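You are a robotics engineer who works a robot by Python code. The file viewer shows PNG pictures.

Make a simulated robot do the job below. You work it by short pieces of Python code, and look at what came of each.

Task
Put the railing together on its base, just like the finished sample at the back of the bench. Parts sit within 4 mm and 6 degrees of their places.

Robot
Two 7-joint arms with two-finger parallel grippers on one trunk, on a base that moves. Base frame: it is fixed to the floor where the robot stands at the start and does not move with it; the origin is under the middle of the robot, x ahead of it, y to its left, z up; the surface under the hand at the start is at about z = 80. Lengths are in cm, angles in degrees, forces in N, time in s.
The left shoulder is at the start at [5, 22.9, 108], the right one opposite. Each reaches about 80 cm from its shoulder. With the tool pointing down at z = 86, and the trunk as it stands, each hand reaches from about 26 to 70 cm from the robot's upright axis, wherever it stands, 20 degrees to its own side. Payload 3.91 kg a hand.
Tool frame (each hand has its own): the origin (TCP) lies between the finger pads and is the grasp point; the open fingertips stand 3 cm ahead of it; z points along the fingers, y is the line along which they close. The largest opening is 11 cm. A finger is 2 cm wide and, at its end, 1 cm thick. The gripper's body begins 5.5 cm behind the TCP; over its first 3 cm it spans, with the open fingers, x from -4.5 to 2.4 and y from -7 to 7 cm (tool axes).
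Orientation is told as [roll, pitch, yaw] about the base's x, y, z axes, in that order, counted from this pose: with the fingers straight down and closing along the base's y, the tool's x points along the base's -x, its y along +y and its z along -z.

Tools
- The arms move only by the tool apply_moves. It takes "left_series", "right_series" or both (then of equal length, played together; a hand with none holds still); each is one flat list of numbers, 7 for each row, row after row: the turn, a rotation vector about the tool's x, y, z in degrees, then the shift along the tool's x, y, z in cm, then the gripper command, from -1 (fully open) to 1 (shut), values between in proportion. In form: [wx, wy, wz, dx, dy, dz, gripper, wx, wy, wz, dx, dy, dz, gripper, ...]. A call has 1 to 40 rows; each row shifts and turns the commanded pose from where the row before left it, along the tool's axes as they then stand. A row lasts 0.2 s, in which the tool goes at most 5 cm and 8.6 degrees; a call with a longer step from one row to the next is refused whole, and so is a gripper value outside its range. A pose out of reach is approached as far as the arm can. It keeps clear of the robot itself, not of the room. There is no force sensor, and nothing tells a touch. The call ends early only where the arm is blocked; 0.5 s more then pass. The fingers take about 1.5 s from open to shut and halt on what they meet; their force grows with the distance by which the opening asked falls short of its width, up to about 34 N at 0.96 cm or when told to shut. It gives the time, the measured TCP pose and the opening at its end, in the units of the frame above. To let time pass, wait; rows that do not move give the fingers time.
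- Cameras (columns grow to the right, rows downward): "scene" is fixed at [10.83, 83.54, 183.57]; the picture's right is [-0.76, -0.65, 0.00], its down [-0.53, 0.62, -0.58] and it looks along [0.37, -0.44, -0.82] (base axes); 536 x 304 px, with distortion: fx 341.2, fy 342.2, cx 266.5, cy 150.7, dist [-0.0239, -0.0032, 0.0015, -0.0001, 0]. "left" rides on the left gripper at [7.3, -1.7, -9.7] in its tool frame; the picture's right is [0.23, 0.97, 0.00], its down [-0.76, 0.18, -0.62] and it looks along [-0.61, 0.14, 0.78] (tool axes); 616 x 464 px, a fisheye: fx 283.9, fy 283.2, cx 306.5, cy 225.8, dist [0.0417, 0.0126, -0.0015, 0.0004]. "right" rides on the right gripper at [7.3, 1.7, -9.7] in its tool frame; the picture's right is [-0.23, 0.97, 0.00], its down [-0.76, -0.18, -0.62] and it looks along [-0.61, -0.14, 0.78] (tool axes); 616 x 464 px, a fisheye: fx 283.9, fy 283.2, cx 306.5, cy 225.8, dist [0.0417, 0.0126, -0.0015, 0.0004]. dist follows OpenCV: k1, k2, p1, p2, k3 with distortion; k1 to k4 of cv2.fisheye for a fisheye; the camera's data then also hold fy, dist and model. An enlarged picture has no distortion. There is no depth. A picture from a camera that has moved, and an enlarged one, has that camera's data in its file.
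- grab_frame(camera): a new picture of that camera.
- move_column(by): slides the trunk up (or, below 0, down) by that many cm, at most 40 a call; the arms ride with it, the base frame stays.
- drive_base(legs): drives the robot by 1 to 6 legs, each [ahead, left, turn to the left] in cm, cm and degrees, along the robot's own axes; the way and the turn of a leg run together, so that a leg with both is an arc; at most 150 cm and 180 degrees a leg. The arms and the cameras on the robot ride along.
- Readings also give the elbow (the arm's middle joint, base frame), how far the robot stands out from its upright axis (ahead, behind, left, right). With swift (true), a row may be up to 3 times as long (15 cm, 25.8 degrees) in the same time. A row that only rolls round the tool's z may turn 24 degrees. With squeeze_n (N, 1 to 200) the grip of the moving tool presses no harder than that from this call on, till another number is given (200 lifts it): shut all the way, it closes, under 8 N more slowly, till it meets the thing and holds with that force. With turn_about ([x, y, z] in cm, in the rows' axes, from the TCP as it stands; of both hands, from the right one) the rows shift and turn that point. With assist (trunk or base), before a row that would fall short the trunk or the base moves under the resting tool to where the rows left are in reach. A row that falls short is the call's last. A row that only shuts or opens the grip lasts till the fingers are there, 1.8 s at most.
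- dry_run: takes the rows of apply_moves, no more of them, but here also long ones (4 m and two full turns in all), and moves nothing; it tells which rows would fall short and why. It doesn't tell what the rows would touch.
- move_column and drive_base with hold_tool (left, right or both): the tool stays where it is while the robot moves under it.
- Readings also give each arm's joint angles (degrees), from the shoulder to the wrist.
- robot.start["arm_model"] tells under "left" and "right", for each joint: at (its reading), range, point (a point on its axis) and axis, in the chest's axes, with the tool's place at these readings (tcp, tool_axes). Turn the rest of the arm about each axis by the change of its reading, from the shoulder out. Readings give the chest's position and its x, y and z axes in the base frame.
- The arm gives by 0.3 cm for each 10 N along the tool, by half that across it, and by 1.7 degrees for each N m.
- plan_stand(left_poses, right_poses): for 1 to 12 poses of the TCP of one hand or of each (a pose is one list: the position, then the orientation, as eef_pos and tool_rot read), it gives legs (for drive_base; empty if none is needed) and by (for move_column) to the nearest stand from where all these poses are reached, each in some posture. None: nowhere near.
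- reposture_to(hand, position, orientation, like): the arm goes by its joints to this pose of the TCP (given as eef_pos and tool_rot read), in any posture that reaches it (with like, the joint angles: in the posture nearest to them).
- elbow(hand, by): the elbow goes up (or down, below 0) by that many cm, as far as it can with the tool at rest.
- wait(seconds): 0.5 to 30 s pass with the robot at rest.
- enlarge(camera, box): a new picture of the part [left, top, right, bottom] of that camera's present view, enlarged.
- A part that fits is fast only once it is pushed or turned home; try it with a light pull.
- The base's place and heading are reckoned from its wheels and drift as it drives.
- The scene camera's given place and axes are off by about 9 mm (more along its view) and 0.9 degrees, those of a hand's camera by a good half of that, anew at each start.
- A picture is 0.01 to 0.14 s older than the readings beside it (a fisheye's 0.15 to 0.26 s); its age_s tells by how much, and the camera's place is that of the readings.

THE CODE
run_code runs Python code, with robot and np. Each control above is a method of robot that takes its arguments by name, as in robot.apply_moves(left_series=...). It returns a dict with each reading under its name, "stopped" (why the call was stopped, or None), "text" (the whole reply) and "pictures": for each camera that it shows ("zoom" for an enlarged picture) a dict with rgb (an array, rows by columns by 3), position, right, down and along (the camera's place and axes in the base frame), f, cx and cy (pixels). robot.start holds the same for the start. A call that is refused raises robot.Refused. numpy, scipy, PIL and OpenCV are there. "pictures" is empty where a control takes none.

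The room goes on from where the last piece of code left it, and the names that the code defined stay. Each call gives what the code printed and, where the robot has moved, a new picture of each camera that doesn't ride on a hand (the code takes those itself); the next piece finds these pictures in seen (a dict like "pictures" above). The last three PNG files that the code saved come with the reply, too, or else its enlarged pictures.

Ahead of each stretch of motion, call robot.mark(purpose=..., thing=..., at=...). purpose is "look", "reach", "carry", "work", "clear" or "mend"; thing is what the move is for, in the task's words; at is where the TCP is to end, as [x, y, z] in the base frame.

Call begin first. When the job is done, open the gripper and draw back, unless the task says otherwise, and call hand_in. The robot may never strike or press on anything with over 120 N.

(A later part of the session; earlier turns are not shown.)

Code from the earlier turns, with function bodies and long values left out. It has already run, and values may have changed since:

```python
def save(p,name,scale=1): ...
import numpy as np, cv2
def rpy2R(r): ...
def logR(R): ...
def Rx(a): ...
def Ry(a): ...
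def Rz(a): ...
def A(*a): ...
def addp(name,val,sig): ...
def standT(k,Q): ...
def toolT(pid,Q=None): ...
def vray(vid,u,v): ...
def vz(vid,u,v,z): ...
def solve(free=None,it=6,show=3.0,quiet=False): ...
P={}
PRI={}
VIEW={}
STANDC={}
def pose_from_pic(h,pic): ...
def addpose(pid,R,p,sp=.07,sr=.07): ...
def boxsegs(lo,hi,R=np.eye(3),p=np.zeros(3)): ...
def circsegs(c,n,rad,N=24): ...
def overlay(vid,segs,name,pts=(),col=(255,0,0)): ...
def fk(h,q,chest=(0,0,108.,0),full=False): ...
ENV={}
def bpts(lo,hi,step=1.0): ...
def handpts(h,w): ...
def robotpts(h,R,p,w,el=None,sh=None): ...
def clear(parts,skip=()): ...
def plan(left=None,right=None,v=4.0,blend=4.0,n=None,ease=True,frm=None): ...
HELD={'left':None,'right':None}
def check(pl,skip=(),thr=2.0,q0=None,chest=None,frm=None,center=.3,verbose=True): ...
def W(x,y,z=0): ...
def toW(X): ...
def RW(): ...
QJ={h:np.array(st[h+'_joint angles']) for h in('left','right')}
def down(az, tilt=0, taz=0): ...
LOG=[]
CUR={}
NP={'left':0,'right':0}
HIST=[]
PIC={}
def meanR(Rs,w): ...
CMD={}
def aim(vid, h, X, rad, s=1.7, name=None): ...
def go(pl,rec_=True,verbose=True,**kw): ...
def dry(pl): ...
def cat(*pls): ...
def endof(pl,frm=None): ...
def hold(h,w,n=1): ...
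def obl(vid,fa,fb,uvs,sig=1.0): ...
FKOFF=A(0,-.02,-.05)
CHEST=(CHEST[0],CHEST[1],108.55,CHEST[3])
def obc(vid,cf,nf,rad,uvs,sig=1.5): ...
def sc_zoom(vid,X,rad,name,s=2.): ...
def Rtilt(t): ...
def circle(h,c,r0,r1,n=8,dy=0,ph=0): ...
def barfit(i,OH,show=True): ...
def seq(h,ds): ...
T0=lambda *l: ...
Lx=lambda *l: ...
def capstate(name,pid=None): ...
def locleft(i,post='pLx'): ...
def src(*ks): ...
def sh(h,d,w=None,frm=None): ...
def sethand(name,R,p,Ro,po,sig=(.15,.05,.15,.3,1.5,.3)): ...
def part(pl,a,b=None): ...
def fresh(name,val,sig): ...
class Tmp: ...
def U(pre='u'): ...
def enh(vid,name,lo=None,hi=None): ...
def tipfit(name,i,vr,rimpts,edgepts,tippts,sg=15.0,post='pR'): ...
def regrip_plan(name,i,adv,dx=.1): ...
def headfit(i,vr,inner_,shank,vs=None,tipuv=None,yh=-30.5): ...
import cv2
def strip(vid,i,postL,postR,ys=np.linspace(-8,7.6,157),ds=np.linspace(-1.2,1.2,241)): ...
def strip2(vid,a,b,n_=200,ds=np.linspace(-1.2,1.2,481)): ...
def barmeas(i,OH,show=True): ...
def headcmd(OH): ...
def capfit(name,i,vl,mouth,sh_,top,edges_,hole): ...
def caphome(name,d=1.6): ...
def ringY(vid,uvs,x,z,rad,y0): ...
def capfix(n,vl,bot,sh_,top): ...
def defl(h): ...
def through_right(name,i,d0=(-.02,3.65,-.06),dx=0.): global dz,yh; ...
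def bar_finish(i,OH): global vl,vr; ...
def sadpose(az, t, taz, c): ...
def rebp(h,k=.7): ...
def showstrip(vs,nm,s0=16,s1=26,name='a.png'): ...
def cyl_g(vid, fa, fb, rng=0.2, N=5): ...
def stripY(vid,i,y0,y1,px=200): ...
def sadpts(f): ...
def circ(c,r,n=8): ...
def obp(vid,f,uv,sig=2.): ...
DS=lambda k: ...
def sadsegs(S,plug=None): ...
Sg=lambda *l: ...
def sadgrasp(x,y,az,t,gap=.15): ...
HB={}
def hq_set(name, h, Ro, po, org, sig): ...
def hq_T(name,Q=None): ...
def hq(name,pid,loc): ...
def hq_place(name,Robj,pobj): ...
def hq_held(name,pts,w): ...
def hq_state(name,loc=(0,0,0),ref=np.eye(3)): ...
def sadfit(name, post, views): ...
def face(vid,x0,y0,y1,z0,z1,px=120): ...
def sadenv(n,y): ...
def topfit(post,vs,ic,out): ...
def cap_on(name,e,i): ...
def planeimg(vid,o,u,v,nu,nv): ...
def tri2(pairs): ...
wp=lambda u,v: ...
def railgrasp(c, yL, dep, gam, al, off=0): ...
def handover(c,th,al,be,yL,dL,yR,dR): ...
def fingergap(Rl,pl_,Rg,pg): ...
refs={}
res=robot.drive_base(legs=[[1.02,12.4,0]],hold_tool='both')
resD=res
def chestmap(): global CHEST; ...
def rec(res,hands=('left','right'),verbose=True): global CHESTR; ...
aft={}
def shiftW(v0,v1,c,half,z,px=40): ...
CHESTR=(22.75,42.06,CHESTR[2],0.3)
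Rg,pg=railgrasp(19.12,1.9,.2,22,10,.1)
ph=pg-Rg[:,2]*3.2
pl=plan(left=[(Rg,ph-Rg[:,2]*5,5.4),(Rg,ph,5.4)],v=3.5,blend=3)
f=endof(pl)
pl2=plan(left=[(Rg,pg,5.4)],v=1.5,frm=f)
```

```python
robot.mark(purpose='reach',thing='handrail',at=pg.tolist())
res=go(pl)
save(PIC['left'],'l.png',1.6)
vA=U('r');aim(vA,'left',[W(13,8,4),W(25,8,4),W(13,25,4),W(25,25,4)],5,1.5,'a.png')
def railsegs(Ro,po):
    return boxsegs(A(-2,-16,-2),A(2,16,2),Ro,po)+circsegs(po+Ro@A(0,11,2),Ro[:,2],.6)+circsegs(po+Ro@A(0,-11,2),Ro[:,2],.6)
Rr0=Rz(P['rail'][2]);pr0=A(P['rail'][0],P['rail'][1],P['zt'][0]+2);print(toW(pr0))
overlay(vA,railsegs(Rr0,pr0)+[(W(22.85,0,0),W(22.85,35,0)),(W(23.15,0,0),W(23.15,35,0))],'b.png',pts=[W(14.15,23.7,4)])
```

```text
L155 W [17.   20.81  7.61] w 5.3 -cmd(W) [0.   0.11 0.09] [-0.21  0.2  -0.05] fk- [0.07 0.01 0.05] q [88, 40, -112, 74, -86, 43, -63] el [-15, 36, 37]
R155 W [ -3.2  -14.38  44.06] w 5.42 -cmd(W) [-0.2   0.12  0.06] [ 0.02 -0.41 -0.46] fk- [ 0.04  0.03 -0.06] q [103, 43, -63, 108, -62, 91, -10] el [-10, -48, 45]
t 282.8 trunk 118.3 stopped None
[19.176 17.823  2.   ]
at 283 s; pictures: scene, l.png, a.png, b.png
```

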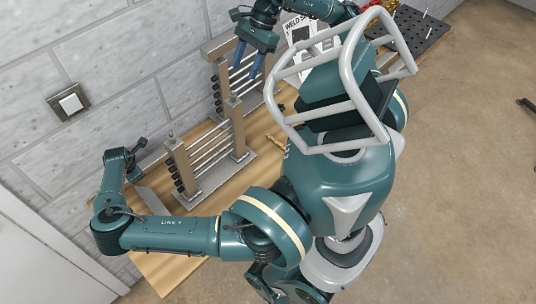

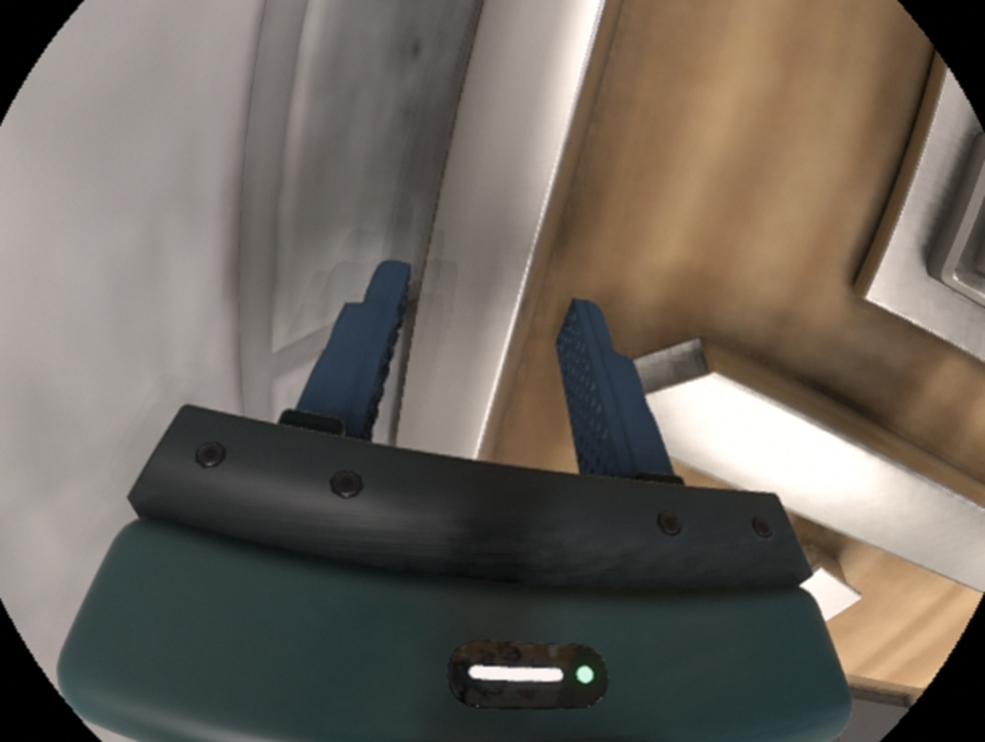

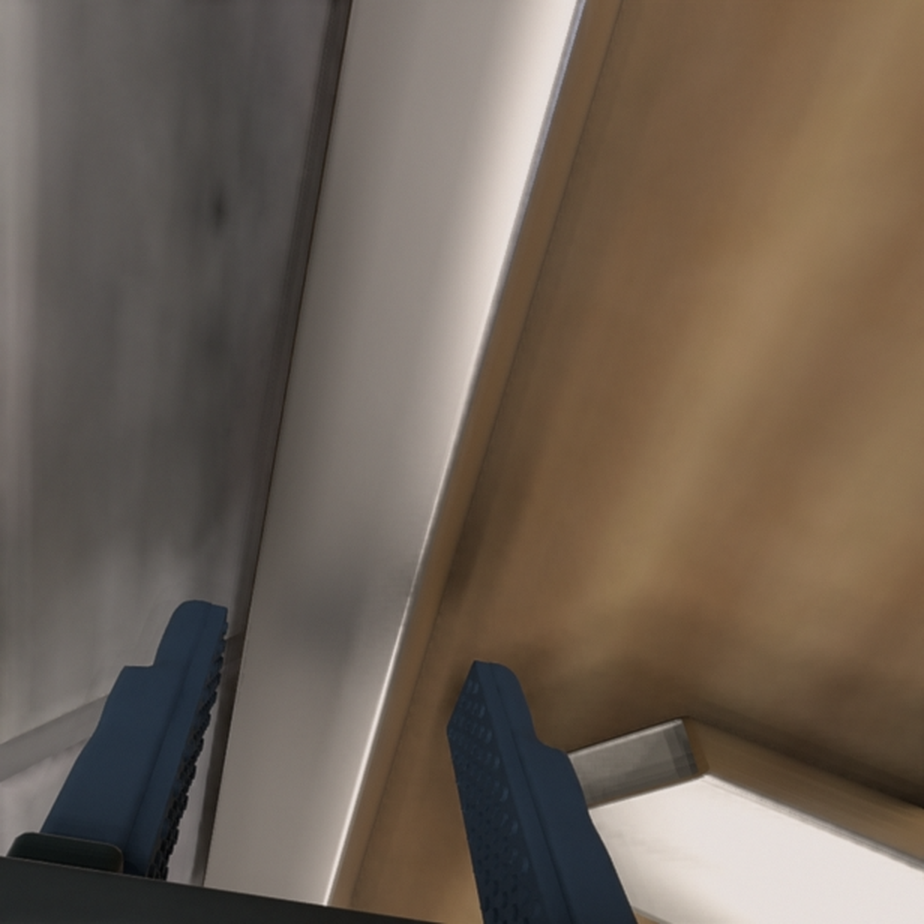

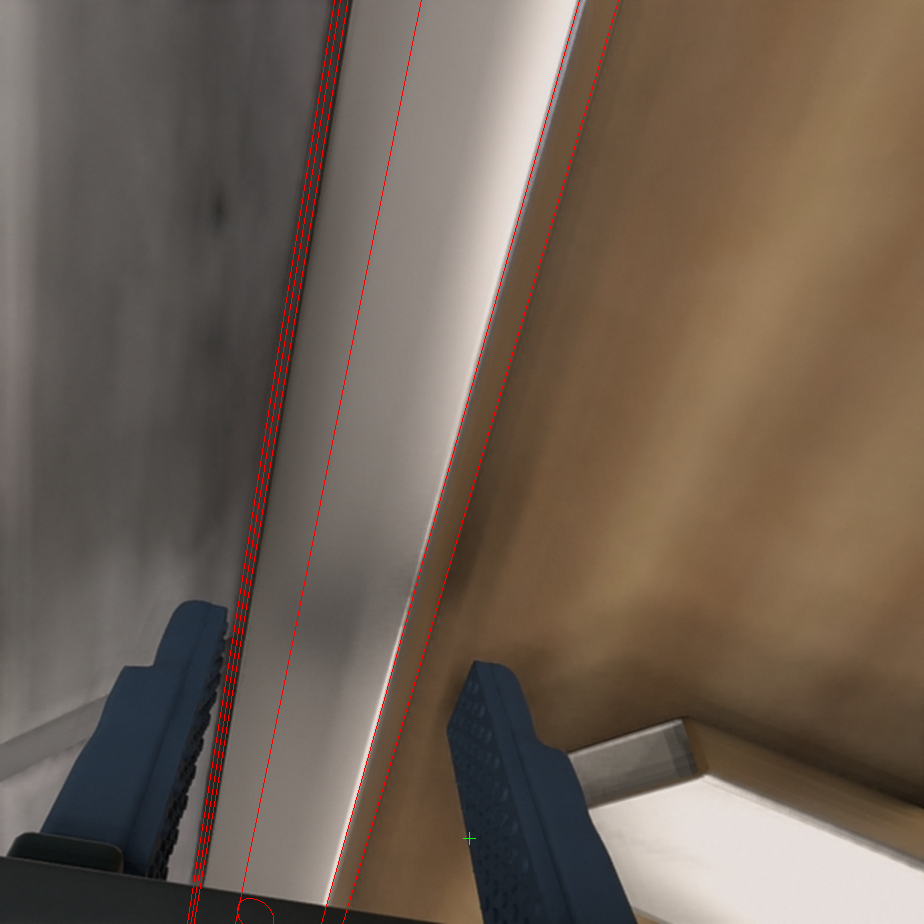

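```python
for uv,z in (((351,3),4),((272,480),4),((205,880),4),((585,3),4),((328,900),4),((620,3),0),((350,900),0)): print(uv,np.round(toW(vz(vA,*uv,P['zt'][0]+z)),2))
Rt_,pt_=toolT(CUR['left'])
for uv in ((186,405),(778,492),(128,497),(812,573)):
    o,d=vray(CUR['left'],uv[0]/1.6,uv[1]/1.6);o=(o-pt_)@Rt_;d=d@Rt_
    print(uv,[np.round(o+d*(t),2).tolist() for t in ((-5.5-o[2])/d[2],(2.4-o[0])/d[0])])
def hookpath(n=6,c0=19.13,c1=17.1,g1=6,w=5.3,d1=1.0):
    out=[]
    for s in np.linspace(0,1,n+1)[1:]:
        s=s*s*(3-2*s)*.5+s*.5;g=22+(g1-22)*s**1.25;c=c0+(c1-c0)*s
        off=2*(np.cos(np.radians(g))+np.sin(np.radians(g)))-w/2
        R,p=railgrasp(c,1.95,.2+(d1-.2)*s**1.5,g,10,off);out.append((R,p,5.4))
    return {'left':out}
Rg,pg=railgrasp(19.13,1.95,.2,22,10,.17)
pl2=plan(left=[(Rg,pg,5.4)],v=1.5);hk=hookpath()
for R,p,w in pl2['left'][-1:]+hk['left']:
    cl=clear(robotpts('left',R,p,5.3),('rail',));b=A(2.4,-7,-5.5)@R.T+p;b2=A(2.4,7,-5.5)@R.T+p
    print(np.round(toW(p),2),sorted((round(float(d),2),k) for k,d in cl.items())[:4],round(max(toW(b)[0],toW(b2)[0]),2))
```

```text
(351, 3) [20.98  9.15  4.  ]
(272, 480) [20.96 16.91  4.  ]
(205, 880) [20.94 28.33  4.  ]
(585, 3) [17.09  8.77  4.  ]
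(328, 900) [17.18 27.21  4.  ]
(620, 3) [17.14  7.04  0.  ]
(350, 900) [17.17 30.13  0.  ]
(186, 405) [[2.09, -5.61, -5.5], [2.4, -5.4, -5.75]]
(778, 492) [[2.15, 5.77, -5.5], [2.4, 5.43, -5.71]]
(128, 497) [[-1.84, -8.34, -5.5], [2.4, -5.43, -7.57]]
(812, 573) [[-1.78, 10.89, -5.5], [2.4, 5.36, -7.55]]
[18.26 20.19  4.62] [(0.34, ('wall', 'finger')), (0.36, ('table', 'finger')), (0.65, ('wall', 'body')), (1.01, ('mitreLt', 'finger'))] 22.56
[17.85 20.19  4.52] [(0.3, ('table', 'finger')), (0.77, ('mitreLt', 'finger')), (0.78, ('wall', 'finger')), (0.91, ('wall', 'body'))] 22.32
[17.58 20.19  4.45] [(0.34, ('table', 'finger')), (0.72, ('mitreLt', 'finger')), (0.89, ('wall', 'body')), (1.12, ('wall', 'finger'))] 22.37
[17.28 20.19  4.33] [(0.36, ('table', 'finger')), (0.77, ('mitreLt', 'finger')), (0.82, ('wall', 'body')), (1.46, ('wall', 'finger'))] 22.49
[16.96 20.19  4.18] [(0.38, ('table', 'finger')), (0.74, ('wall', 'body')), (0.89, ('mitreLt', 'finger')), (1.7, ('wall', 'finger'))] 22.63
[16.66 20.19  4.02] [(0.4, ('table', 'finger')), (0.68, ('wall', 'body')), (0.8, ('mitreLt', 'finger')), (1.69, ('mitreL', 'finger'))] 22.74
[16.45 20.19  3.9 ] [(0.41, ('table', 'finger')), (0.66, ('wall', 'body')), (0.68, ('mitreLt', 'finger')), (1.62, ('mitreL', 'finger'))] 22.8
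at 283 s; pictures: none, as the robot has not moved
```

```python
Rg,pg=railgrasp(19.1,1.9,.25,22,10,.15)
pl2=plan(left=[(Rg,pg,5.4)],v=1.3)
res=go(pl2)
vA=U('r');aim(vA,'left',[W(13,10,4),W(25,10,4),W(13,25,4),W(25,25,4)],5,1.5,'a.png')
for uv in (): pass
```

```text
L156 W [18.21 20.3   4.68] w 5.3 -cmd(W) [-0.02  0.16  0.11] [-0.19  0.26  0.02] fk- [0.02 0.05 0.01] q [84, 36, -111, 67, -85, 41, -66] el [-14, 34, 35]
R156 W [ -3.21 -14.35  44.11] w 5.42 -cmd(W) [-0.21  0.15  0.11] [ 0.02 -0.45 -0.42] fk- [ 0.02  0.06 -0.03] q [104, 42, -63, 108, -62, 91, -10] el [-10, -48, 45]
t 283.8 trunk 118.32 stopped None
at 284 s; pictures: scene, a.png
```

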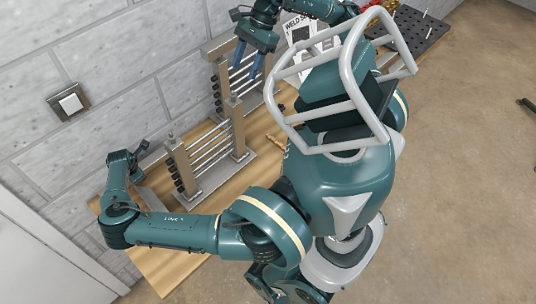

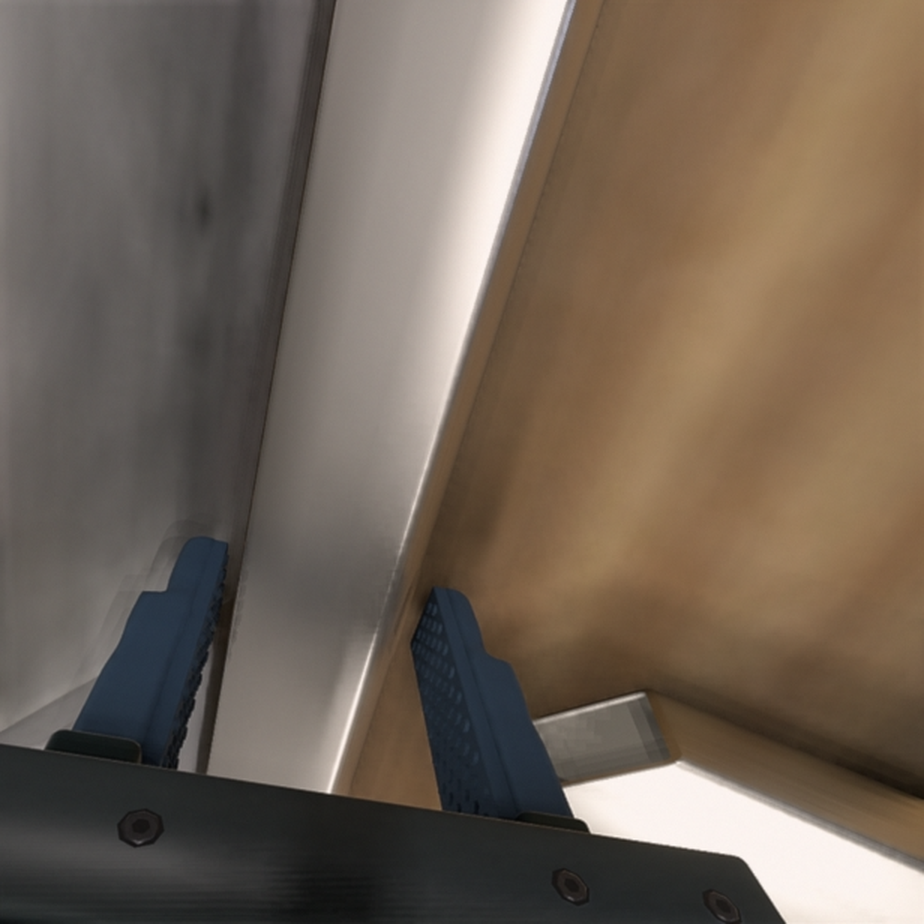

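```python
hk=hookpath(n=7,c0=19.1,c1=17.1)
hk={'left':[(R,p+RW()@A(0,-.15,-.06),w) for R,p,w in hk['left']]}
robot.mark(purpose='work',thing='handrail',at=hk['left'][-1][1].tolist())
res=go(hk)
vA=U('r');aim(vA,'left',[W(12,10,4),W(23,10,4),W(12,25,4),W(23,25,4)],5,1.5,'a.png')
sc_zoom(U('s'),[W(18,2,2),W(18,34,2)],10,'s.png')
```

```text
L157 W [16.58 20.08  4.15] w 5.35 -cmd(W) [0.13 0.04 0.31] [-0.27 -0.33  0.02] fk- [0.04 0.01 0.02] q [82, 30, -108, 55, -74, 59, -74] el [-13, 31, 34]
R157 W [ -3.19 -14.38  44.09] w 5.42 -cmd(W) [-0.19  0.12  0.09] [ 0.03 -0.44 -0.46] fk- [ 0.03  0.03 -0.03] q [104, 43, -63, 108, -62, 91, -10] el [-10, -48, 45]
t 285.5 trunk 118.29 stopped None
at 286 s; pictures: scene, a.png, s.png
```

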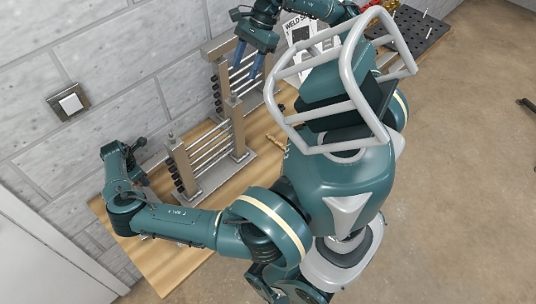

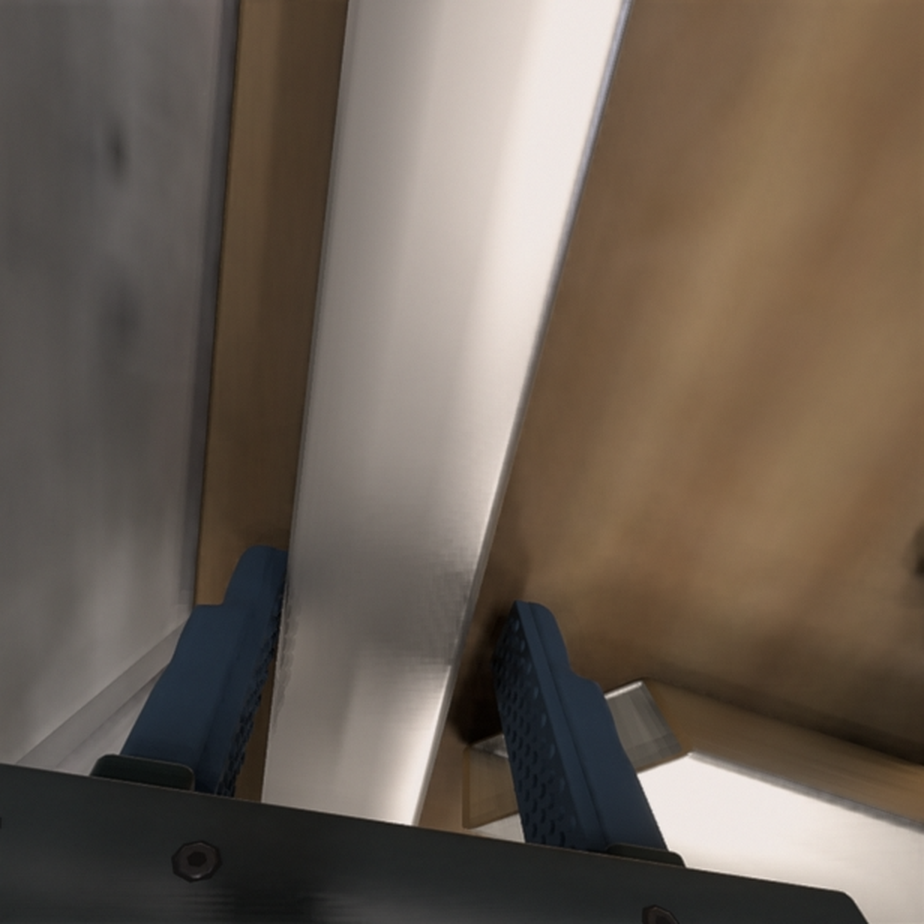

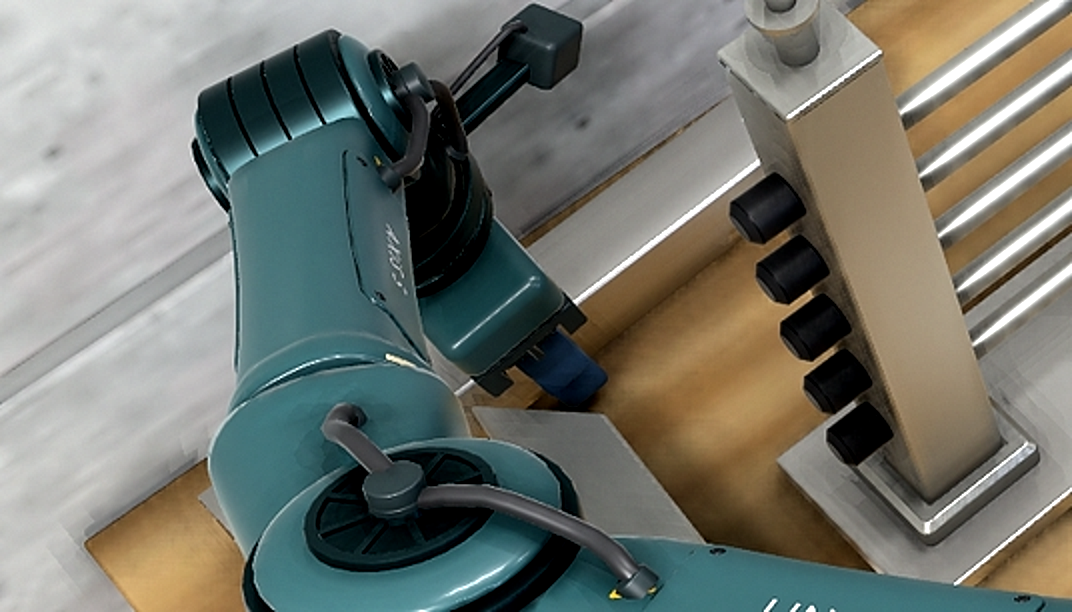

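```python
for uv,z in (((347,3),4),((300,470),4),((263,800),4),((630,3),4),((520,425),4),((418,822),4),((464,826),4),((470,746),0),((238,3),0),((196,595),0)): print(uv,np.round(toW(vz(vA,*uv,P['zt'][0]+z)),2))
```

```text
(347, 3) [19.57 10.12  4.  ]
(300, 470) [19.25 16.34  4.  ]
(263, 800) [18.96 24.08  4.  ]
(630, 3) [15.8   9.34  4.  ]
(520, 425) [15.59 14.68  4.  ]
(418, 822) [15.19 23.68  4.  ]
(464, 826) [14.09 23.49  4.  ]
(470, 746) [13.74 23.67  0.  ]
(238, 3) [22.43  9.12  0.  ]
(196, 595) [22.31 20.97  0.  ]
at 286 s; pictures: none, as the robot has not moved
```

```python
robot.mark(purpose='reach',thing='handrail',at=CMD['left'][1].tolist())
res=go(hold('left',0.0),squeeze_n=200)
vA=U('r');aim(vA,'left',[W(12,10,4),W(23,10,4),W(12,25,4),W(23,25,4)],5,1.5,'a.png')
print(res['left_gripper_width'])
```

```text
L158 W [16.46 20.01  4.16] w 4.1 -cmd(W) [ 0.01 -0.03  0.32] [-0.19  0.27  0.3 ] fk- [ 0.04 -0.01 -0.  ] q [82, 30, -108, 55, -74, 59, -74] el [-12, 31, 34]
R158 W [ -3.22 -14.37  44.12] w 5.42 -cmd(W) [-0.22  0.13  0.12] [-0.01 -0.48 -0.47] fk- [ 0.05  0.02 -0.02] q [104, 43, -63, 108, -62, 91, -10] el [-10, -48, 45]
t 286.6 trunk 118.33 stopped None
4.1
at 287 s; pictures: scene, a.png
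```

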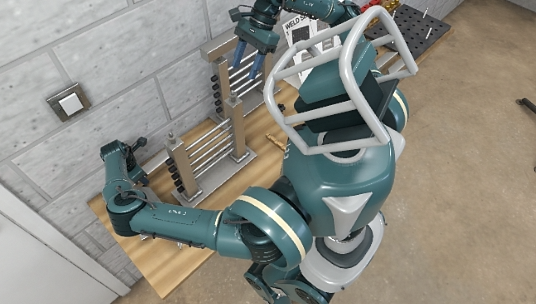

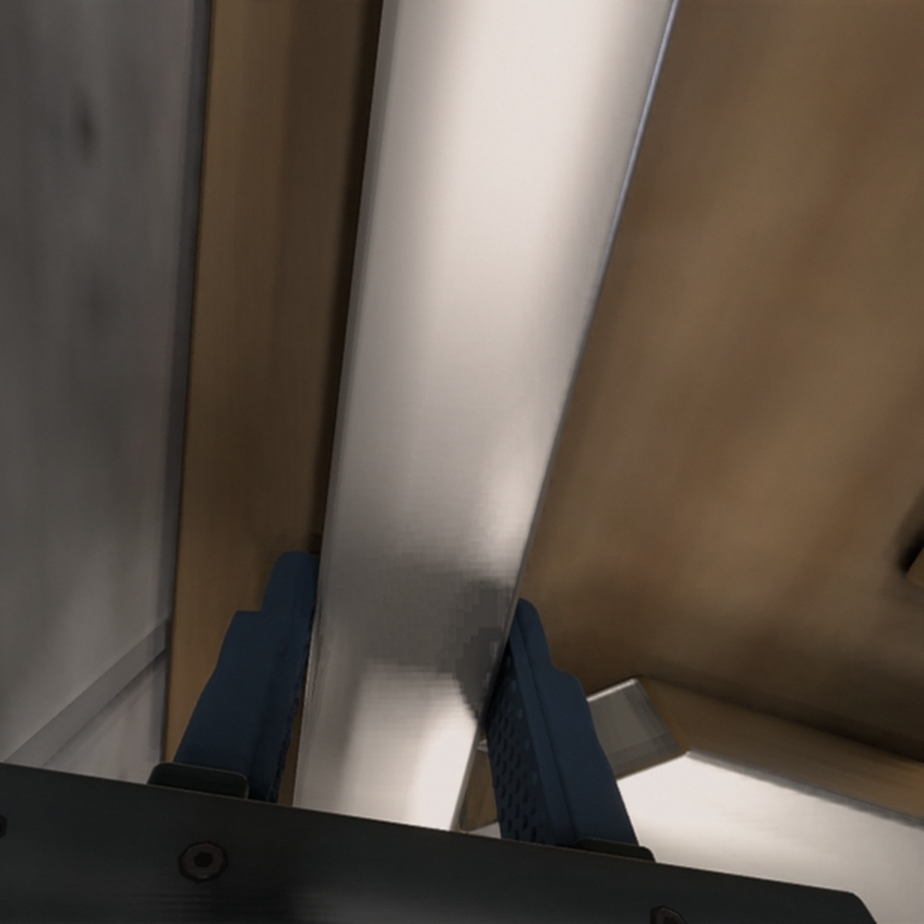

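```python
pl=plan(left=[sh('left',(0.1,0,5.4)),(RW()@Ry(-3)@Rx(-10)@down(270),CMD['left'][1]+RW()@A(-2.5,0,9),0.)],v=2.0,blend=1.5)
print(len(pl['left']));check(pl,skip=('rail',),thr=1.0)
robot.mark(purpose='carry',thing='handrail',at=pl['left'][-1][1].tolist())
res=go(pl)
save(PIC['left'],'l.png',1.6)
vS=U('s');sc_zoom(vS,[W(14,2,10),W(14,34,10)],14,'s.png')
vR=U('r');aim(vR,'right',[W(14,0,10),W(14,20,10)],25,1.5,'r.png')
```

```text
7
rows 7 ikerr {'left': 0.0} self 32.4 ('cam', 'finger', 6)
  near: ['l wall-body 0.6@2']
  left q end [88.0, 38.0, -100.0, 69.0, -79.0, 72.0, -66.0] margin [82.0, 54.0, 40.0, 54.0, 85.0, 43.0, 98.0] elbow [53.0, 83.0, 117.0]
L159 W [14.07 20.17 12.82] w 3.98 -cmd(W) [ 0.12  0.13 -0.02] [-0.1   0.24 -0.41] fk- [-0.04 -0.02  0.02] q [93, 37, -109, 68, -73, 68, -68] el [-14, 34, 39]
R159 W [ -3.16 -14.35  44.12] w 5.42 -cmd(W) [-0.16  0.15  0.12] [-0.01 -0.45 -0.43] fk- [-0.01  0.   -0.03] q [104, 43, -63, 108, -62, 91, -10] el [-10, -48, 45]
t 288.9 trunk 118.32 stopped None
at 289 s; pictures: scene, l.png, s.png, r.png
```

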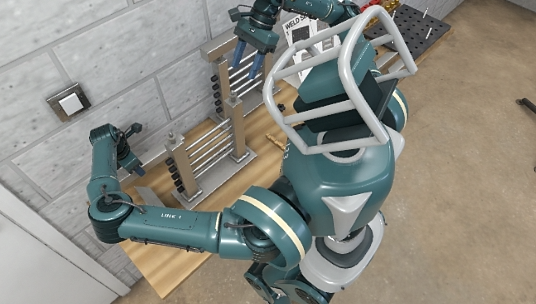

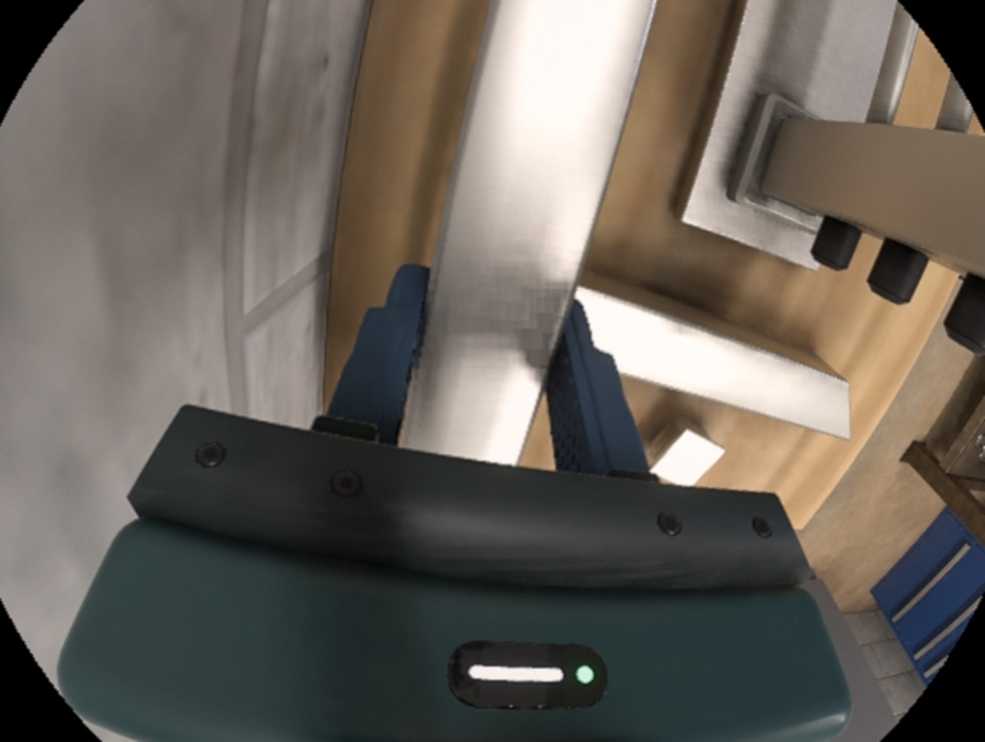

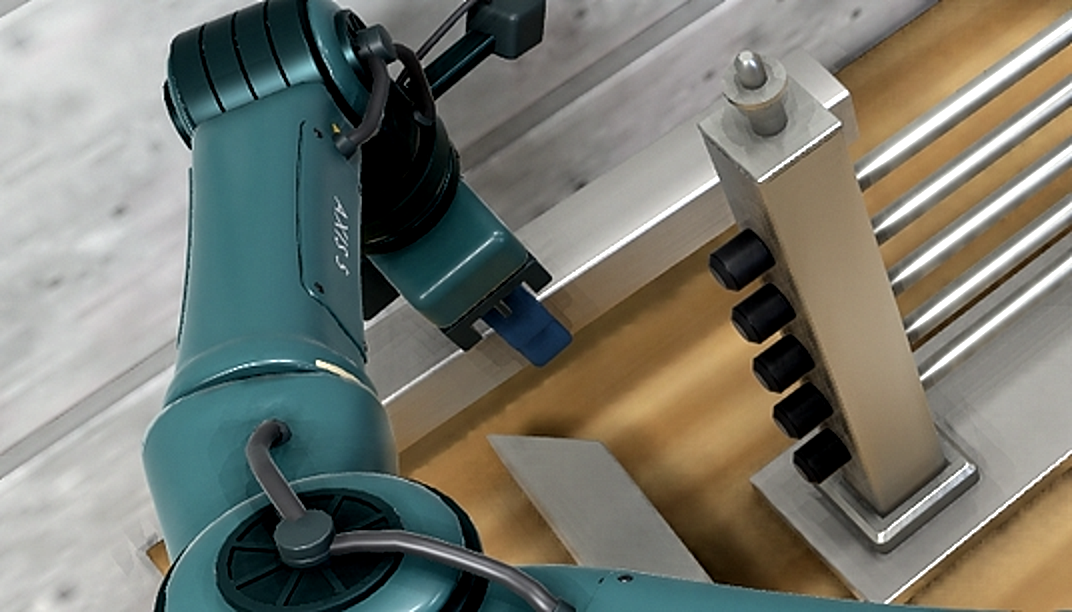

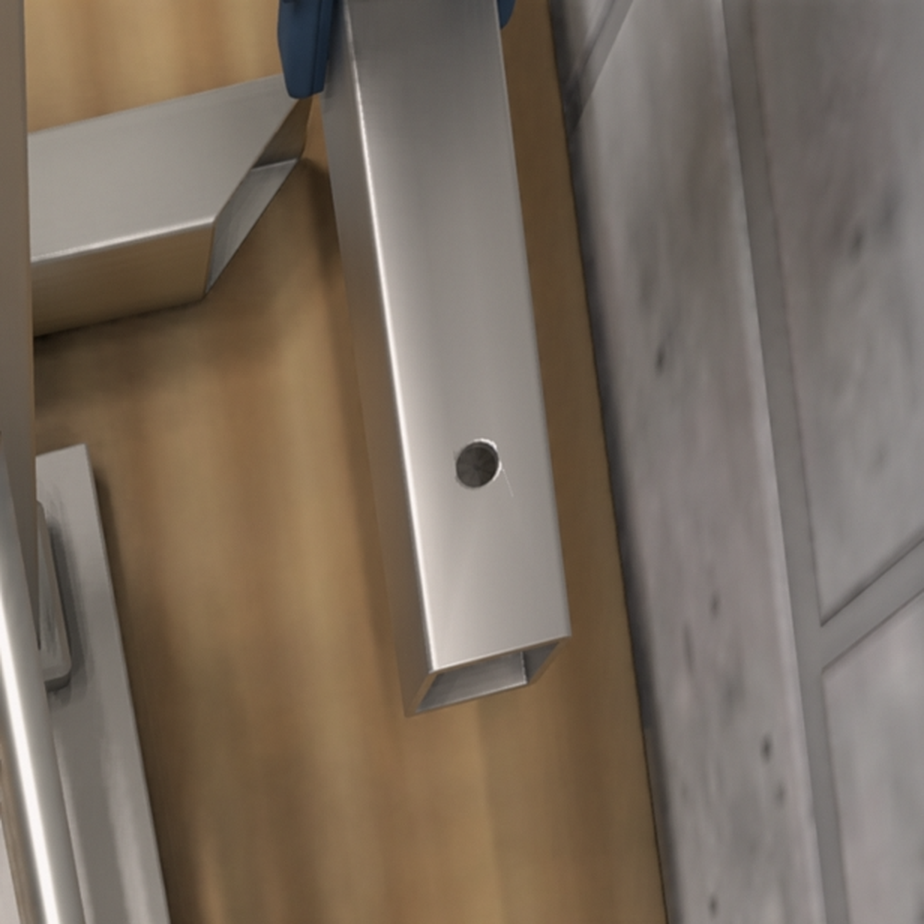

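```python
Rl_,pl_=toolT(CUR['left'])
hq_set('railL','left',RW()@Ry(1),W(14.1,17.75,10.7),(0,2,0),A(.3,.5,.5,4,4,2))
vL=U('r');aim(vL,'left',[W(10,9,12.7),W(18,9,12.7),W(10,25,12.7),W(18,25,12.7)],5,1.5,'a.png')
vR2=U('r');aim(vR2,'right',[W(14,1.7,11),W(14,7,12.7)],14,1.5,'b.png')
```

```text
at 289 s; pictures: a.png, b.png
```

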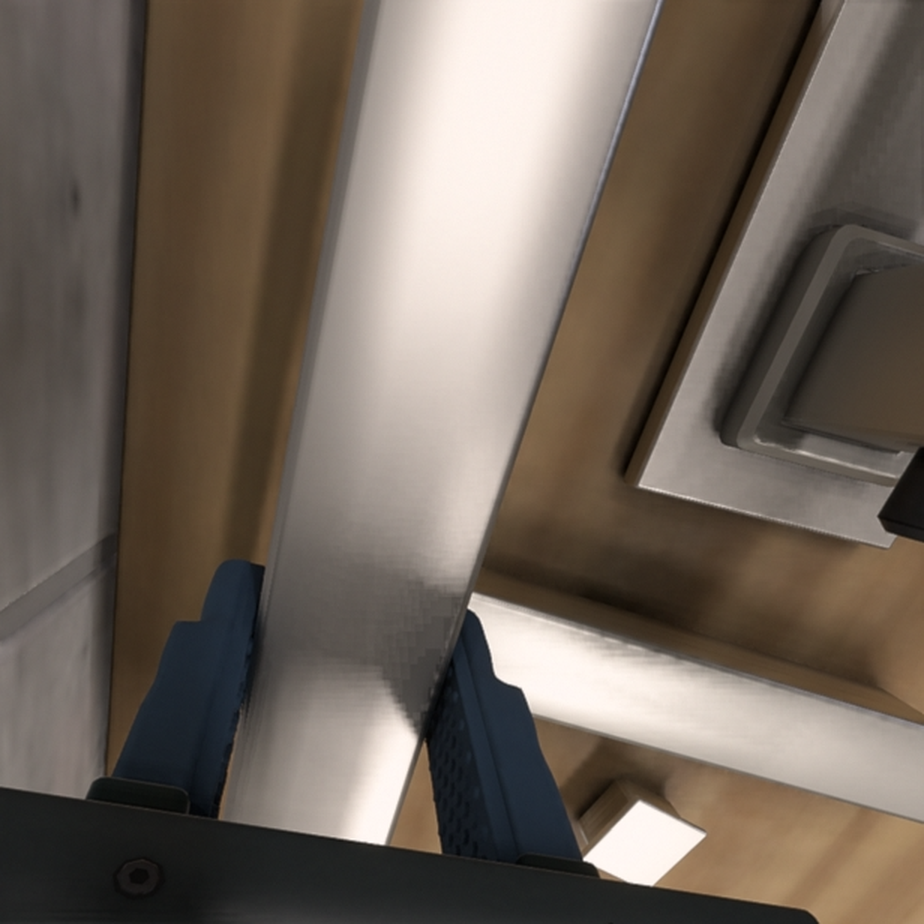

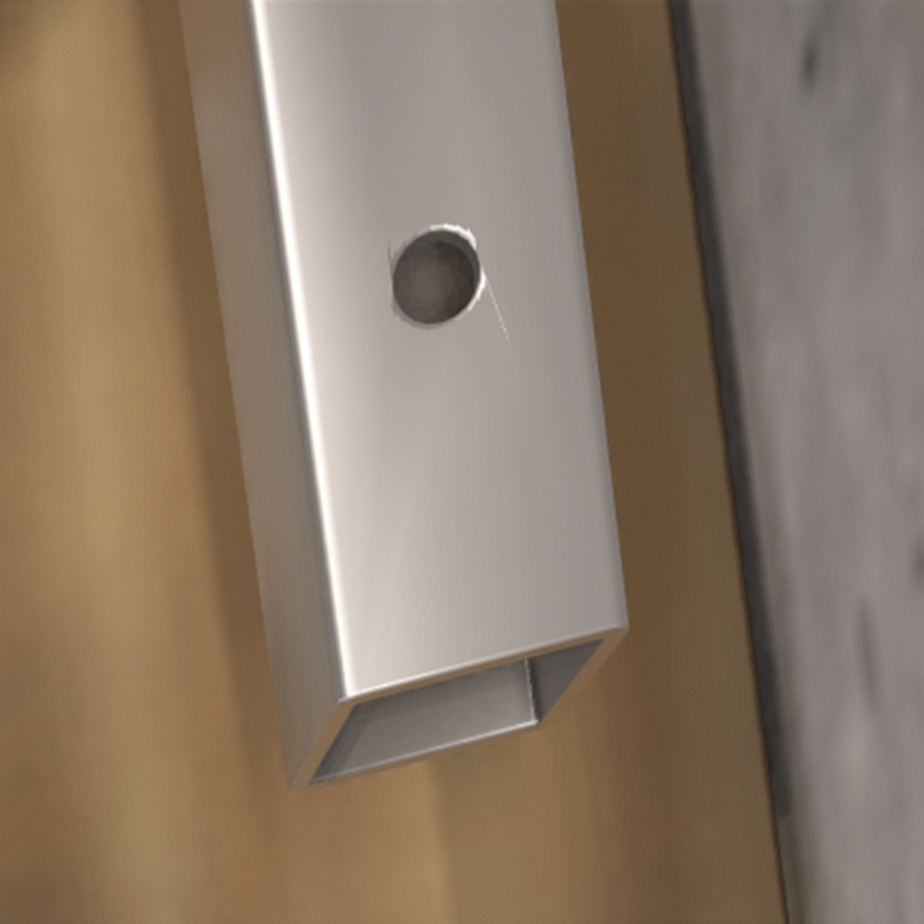

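```python
addp('draily',A(16,11,.62,1.7),A(.05,.3,.1,.1))
def rpt(name,pid,x,y,z): return hq(name,pid,(x,y,z))
def redge(name,pid,x,z): return hq(name,pid,(x,-16,z)),hq(name,pid,(x,16,z))
pid=CUR['left'];n_='railL'
with Tmp():
    obl(vL,*redge(n_,pid,2,-1.9),[(363,3),(283,470),(219,815)],1.)
    obl(vL,*redge(n_,pid,1.93,1.97),[(381,3),(325,300)],3.)
    obl(vL,*redge(n_,pid,-1.99,1.9),[(664,3),(540,385),(388,845)],1.)
    obl(vR2,*redge(n_,pid,1.97,1.95),[(556,3),(628,620)],1.)
    obl(vR2,*redge(n_,pid,-1.97,-1.95),[(181,3),(288,780)],1.)
    obl(vR,*redge(n_,pid,1.97,1.95),[(500,30),(535,335)],1.)
    obl(vR,*redge(n_,pid,-1.97,-1.95),[(325,120)],1.5)
    obl(vR2,hq(n_,pid,(-2,-16,2)),hq(n_,pid,(2,-16,2)),[(355,694),(615,628)],1.)
    I=lambda a,b:hq(n_,pid,lambda Q:(a*Q['draily'][3],-16,b*Q['draily'][3]))
    obp(vR2,I(-1,-1),(309,783),2.);obp(vR2,I(1,-1),(539,724),2.);obp(vR2,I(1,1),(604,639),2.);obp(vR2,I(-1,1),(354,703),2.)
    obc(vR2,hq(n_,pid,lambda Q:(0,-Q['draily'][1],2)),hq(n_,pid,lambda Q:(0,-Q['draily'][1],3)),lambda Q:Q['draily'][2],[(391,282),(401,248),(440,228),(470,240),(483,272),(470,308),(432,326),(402,313)],1.5)
    solve(free=[n_,'draily'],quiet=False)
print(np.round(P['draily'],2),np.round(P[n_],2));hq_state(n_)
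def rail_now(name):
    R,p=toolT(CUR[HB[name]['h']]);Ro,o=hq_T(name);return R@Ro,p+R@o
overlay(vS,railsegs(*rail_now(n_)),'s.png');overlay(vR2,railsegs(*rail_now(n_)),'b.png')
Ro,o=hq_T(n_);print('tips in rail',np.round((A(0,0,3)-o)@Ro,2),np.round(Ro.T,3))
```

```text
rms 0.68 n 1142 [('z5', 'capR2', 3.6), ('b4', 'capR1', 3.8), ('k2', 'tip', -3.1)]
[16.   11.    0.61  1.68] [-0.06 -0.08  1.94  1.55 -4.8  -0.39]
railL at [14.23 17.89 10.85] rot [ 1.54 -3.8  -0.41]
tips in rail [-0.1   1.73 -1.03] [[ 0.004 -1.    -0.018]
 [-0.979 -0.    -0.202]
 [ 0.202  0.018 -0.979]]
at 289 s; pictures: s.png, b.png
```

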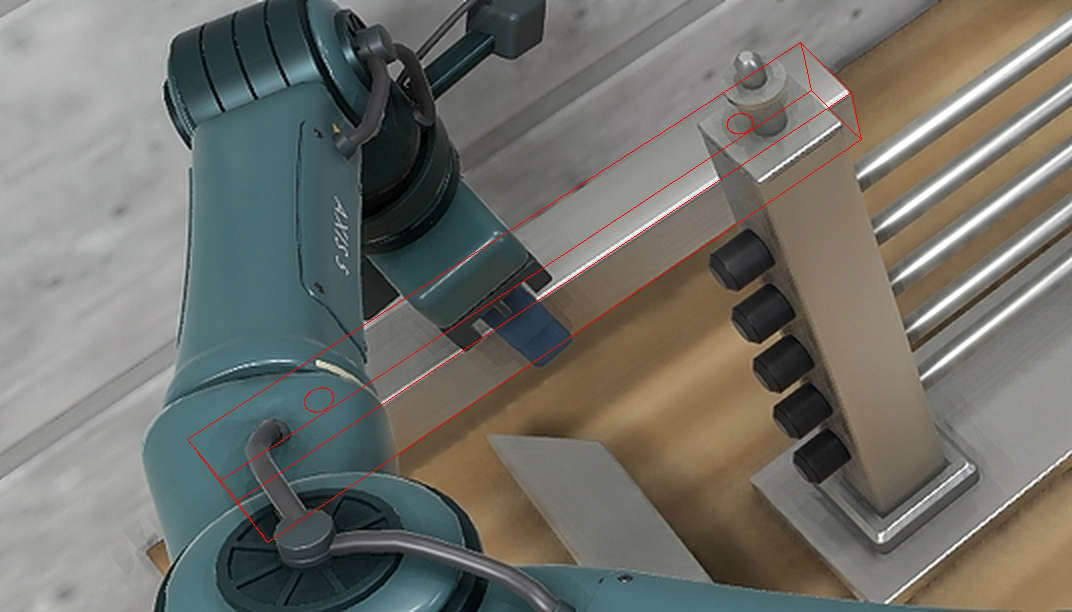

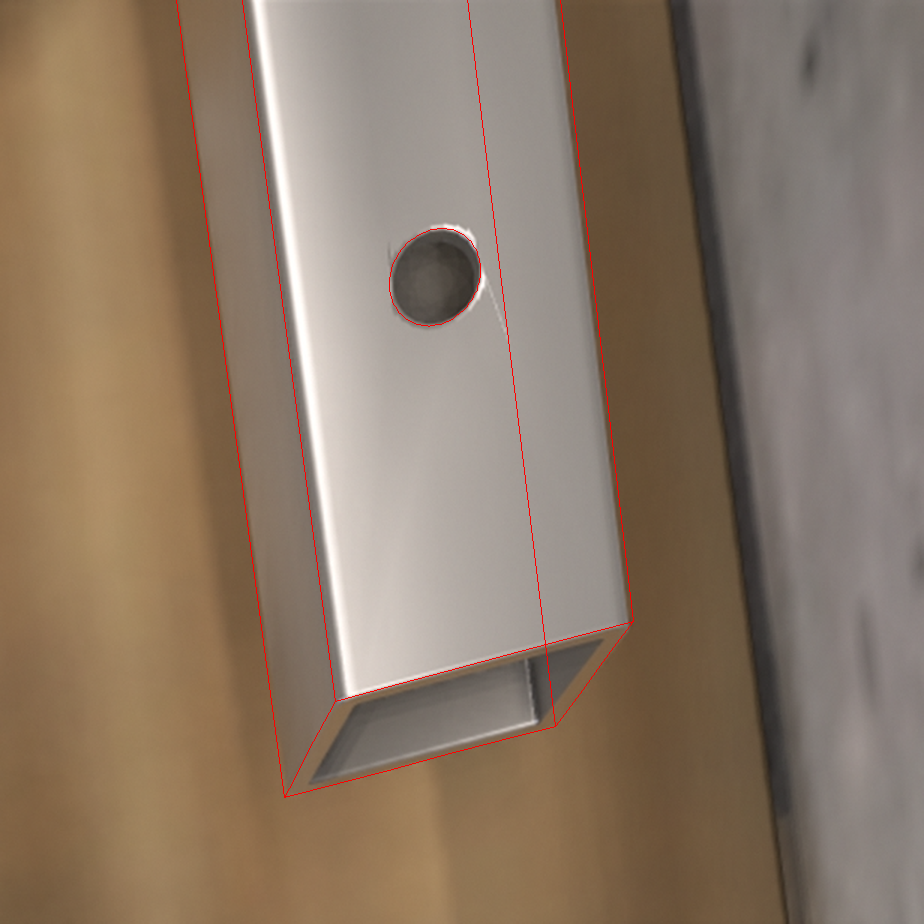

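```python
ENV.pop('rail',None)
RAILPTS=bpts(A(-2,-16,-2),A(2,16,2),1.0);hq_held('railL',RAILPTS,4.0)
def Lrail(c,th,ry=0): R,p=hq_place('railL',RW()@Ry(ry)@Rx(-th),W(*c));return (R,p,0.)
def Rhand(Rr,c,yR=1.95,dR=3.2,be=20):
    Rf=Rr@Rx(180);Rg=Rf@Rx(be)@down(90);return Rg,c+Rf@A(0,yR,2-dR)-Rg[:,2]*3
CH=(-4,-2.3,52);TH=88
Rg,pg=Rhand(RW()@Rx(-TH),W(*CH));Lh=Lrail(CH,TH)
print('gap',fingergap(Lh[0],Lh[1],Rg,pg),np.round(toW(Lh[1]),1),np.round(toW(pg),1))
pre=(Rg,pg-Rg[:,2]*4.8,5.42)
plL=plan(left=[Lrail((11.5,16,30),15),Lrail((8,11,47),58),Lrail((2,4,52.5),82),Lh],v=3.6,blend=6)
n=len(plL['left']);print(n)
plR=plan(right=[(Rtilt(70),W(-4,-12.5,47),5.42),pre],n=n,blend=3)
pl={**plL,**plR}
check(pl,thr=4.0);dry(pl)
for i in range(0,n,2):
    R,p,w=pl['left'][i];X=HELD['left']['pts']@R.T+p;Rr,pr,wr=pl['right'][i];hp=handpts('right',5.4)
    Y_=np.vstack(list(hp.values())) if isinstance(hp,dict) else hp
    from scipy.spatial import cKDTree
    print(i,np.round(toW(p),1),np.round(toW(pr),1),round(cKDTree(Y_@Rr.T+pr).query(X)[0].min(),1))
```

```text
gap 0.8562374612786606 [-4.1 -0.3 49.7] [-4.  -4.  52.9]
20
rows 20 ikerr {'left': 0.0, 'right': 0.0} self 1.3 ('held', 'finger', 19)
  near: ['l sadAp-held 2.1@14', 'l sadAd-held 2.4@14', 'l wall-body 3.0@0']
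  left q end [81.0, 55.0, -63.0, 116.0, -8.0, 35.0, -69.0] margin [68.0, 61.0, 40.0, 28.0, 91.0, 26.0, 103.0] elbow [47.0, 89.0, 116.0]
  right q end [58.0, 43.0, -39.0, 125.0, -44.0, 19.0, -44.0] margin [67.0, 66.0, 84.0, 19.0, 103.0, 26.0, 128.0] elbow [49.0, -1.0, 107.0]
dry: every row is in reach
Traceback (most recent call last):
  File "code254", line 17, in <module>
    Y_=np.vstack(list(hp.values())) if isinstance(hp,dict) else hp
       ~~~~~~~~~^^^^^^^^^^^^^^^^^^^
ValueError: setting an array element with a sequence. The requested array has an inhomogeneous shape after 1 dimensions. The detected shape was (2,) + inhomogeneous part.
at 289 s; pictures: scene
```

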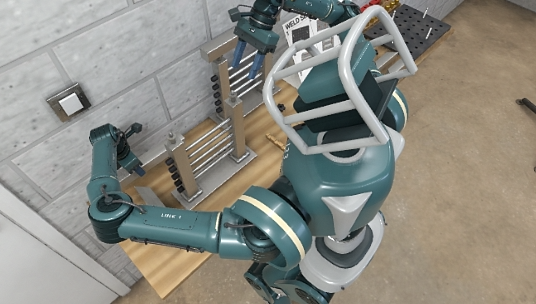

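```python
CH=(-4,-2.3,52.5)
Rg,pg=Rhand(RW()@Rx(-TH),W(*CH));Lh=Lrail(CH,TH)
pre=(Rg,pg-Rg[:,2]*5.2,5.42)
plL=plan(left=[Lrail((11.5,16,30),15),Lrail((9,9,48),58),Lrail((3,2,53),84),Lh],v=3.6,blend=6)
n=len(plL['left']);print(n)
plR=plan(right=[(Rtilt(70),W(-4,-13.5,47),5.42),pre],n=n,blend=3)
pl={**plL,**plR}
check(pl,thr=4.0);dry(pl)
def hpts(h,w):
    return np.vstack([v[0] if isinstance(v,tuple) else v for v in handpts(h,w).values()])
for i in list(range(0,n,2))+[n-1]:
    R,p,w=pl['left'][i];X=HELD['left']['pts']@R.T+p;Rr,pr,wr=pl['right'][i]
    print(i,np.round(toW(p),1),np.round(toW(pr),1),round(cKDTree(hpts('right',5.4)@Rr.T+pr).query(X)[0].min(),1))
```

```text
21
rows 21 ikerr {'left': 0.0, 'right': 0.0} self 1.7 ('held', 'finger', 20)
  near: ['l wall-body 3.0@0', 'l sadAp-held 3.5@15']
  left q end [81.0, 54.0, -62.0, 115.0, -9.0, 36.0, -67.0] margin [67.0, 61.0, 40.0, 29.0, 91.0, 26.0, 104.0] elbow [47.0, 89.0, 116.0]
  right q end [58.0, 44.0, -39.0, 125.0, -42.0, 19.0, -45.0] margin [67.0, 67.0, 84.0, 19.0, 103.0, 26.0, 127.0] elbow [48.0, -2.0, 107.0]
dry: every row is in reach
Traceback (most recent call last):
  File "code255", line 13, in <module>
    print(i,np.round(toW(p),1),np.round(toW(pr),1),round(cKDTree(hpts('right',5.4)@Rr.T+pr).query(X)[0].min(),1))
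                                                         ^^^^^^^
NameError: name 'cKDTree' is not defined
at 289 s; pictures: scene
```

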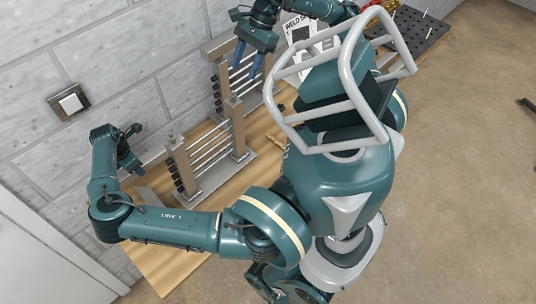

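```python
from scipy.spatial import cKDTree
ds_=[]
for i in range(n):
    R,p,w=pl['left'][i];X=HELD['left']['pts']@R.T+p;Rr,pr,wr=pl['right'][i]
    ds_.append(round(cKDTree(hpts('right',5.4)@Rr.T+pr).query(X)[0].min(),1))
print(ds_)
if min(ds_)>1.2:
    robot.mark(purpose='carry',thing='handrail',at=Lh[1].tolist())
    res=go(pl)
    save(PIC['right'],'r.png',1.6);save(PIC['left'],'l.png',1.6)
    vS=U('s');sc_zoom(vS,[W(-4,-2.3,35),W(-4,-2.3,70)],14,'s.png');overlay(vS,railsegs(*rail_now('railL')),'s.png')
```

```text
[np.float64(33.2), np.float64(30.6), np.float64(27.2), np.float64(23.9), np.float64(21.0), np.float64(18.4), np.float64(16.2), np.float64(14.6), np.float64(12.9), np.float64(12.0), np.float64(12.2), np.float64(13.2), np.float64(13.8), np.float64(13.6), np.float64(12.4), np.float64(10.7), np.float64(8.5), np.float64(6.1), np.float64(3.8), np.float64(2.2), np.float64(1.6)]
L160 W [-4.34 -0.07 50.36] w 3.98 -cmd(W) [-0.29  0.23  0.12] [-0.11 -0.09 -0.13] fk- [ 0.03 -0.03 -0.04] q [85, 56, -67, 116, -3, 36, -72] el [-21, 41, 37]
R160 W [-4.15 -8.58 51.58] w 5.42 -cmd(W) [-0.15  0.2   0.16] [-0.14 -0.55 -0.53] fk- [ 0. -0.  0.] q [57, 42, -37, 126, -50, 20, -38] el [-12, -49, 27]
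t 294.2 trunk 118.36 stopped None
at 294 s; pictures: scene, r.png, l.png, s.png
```

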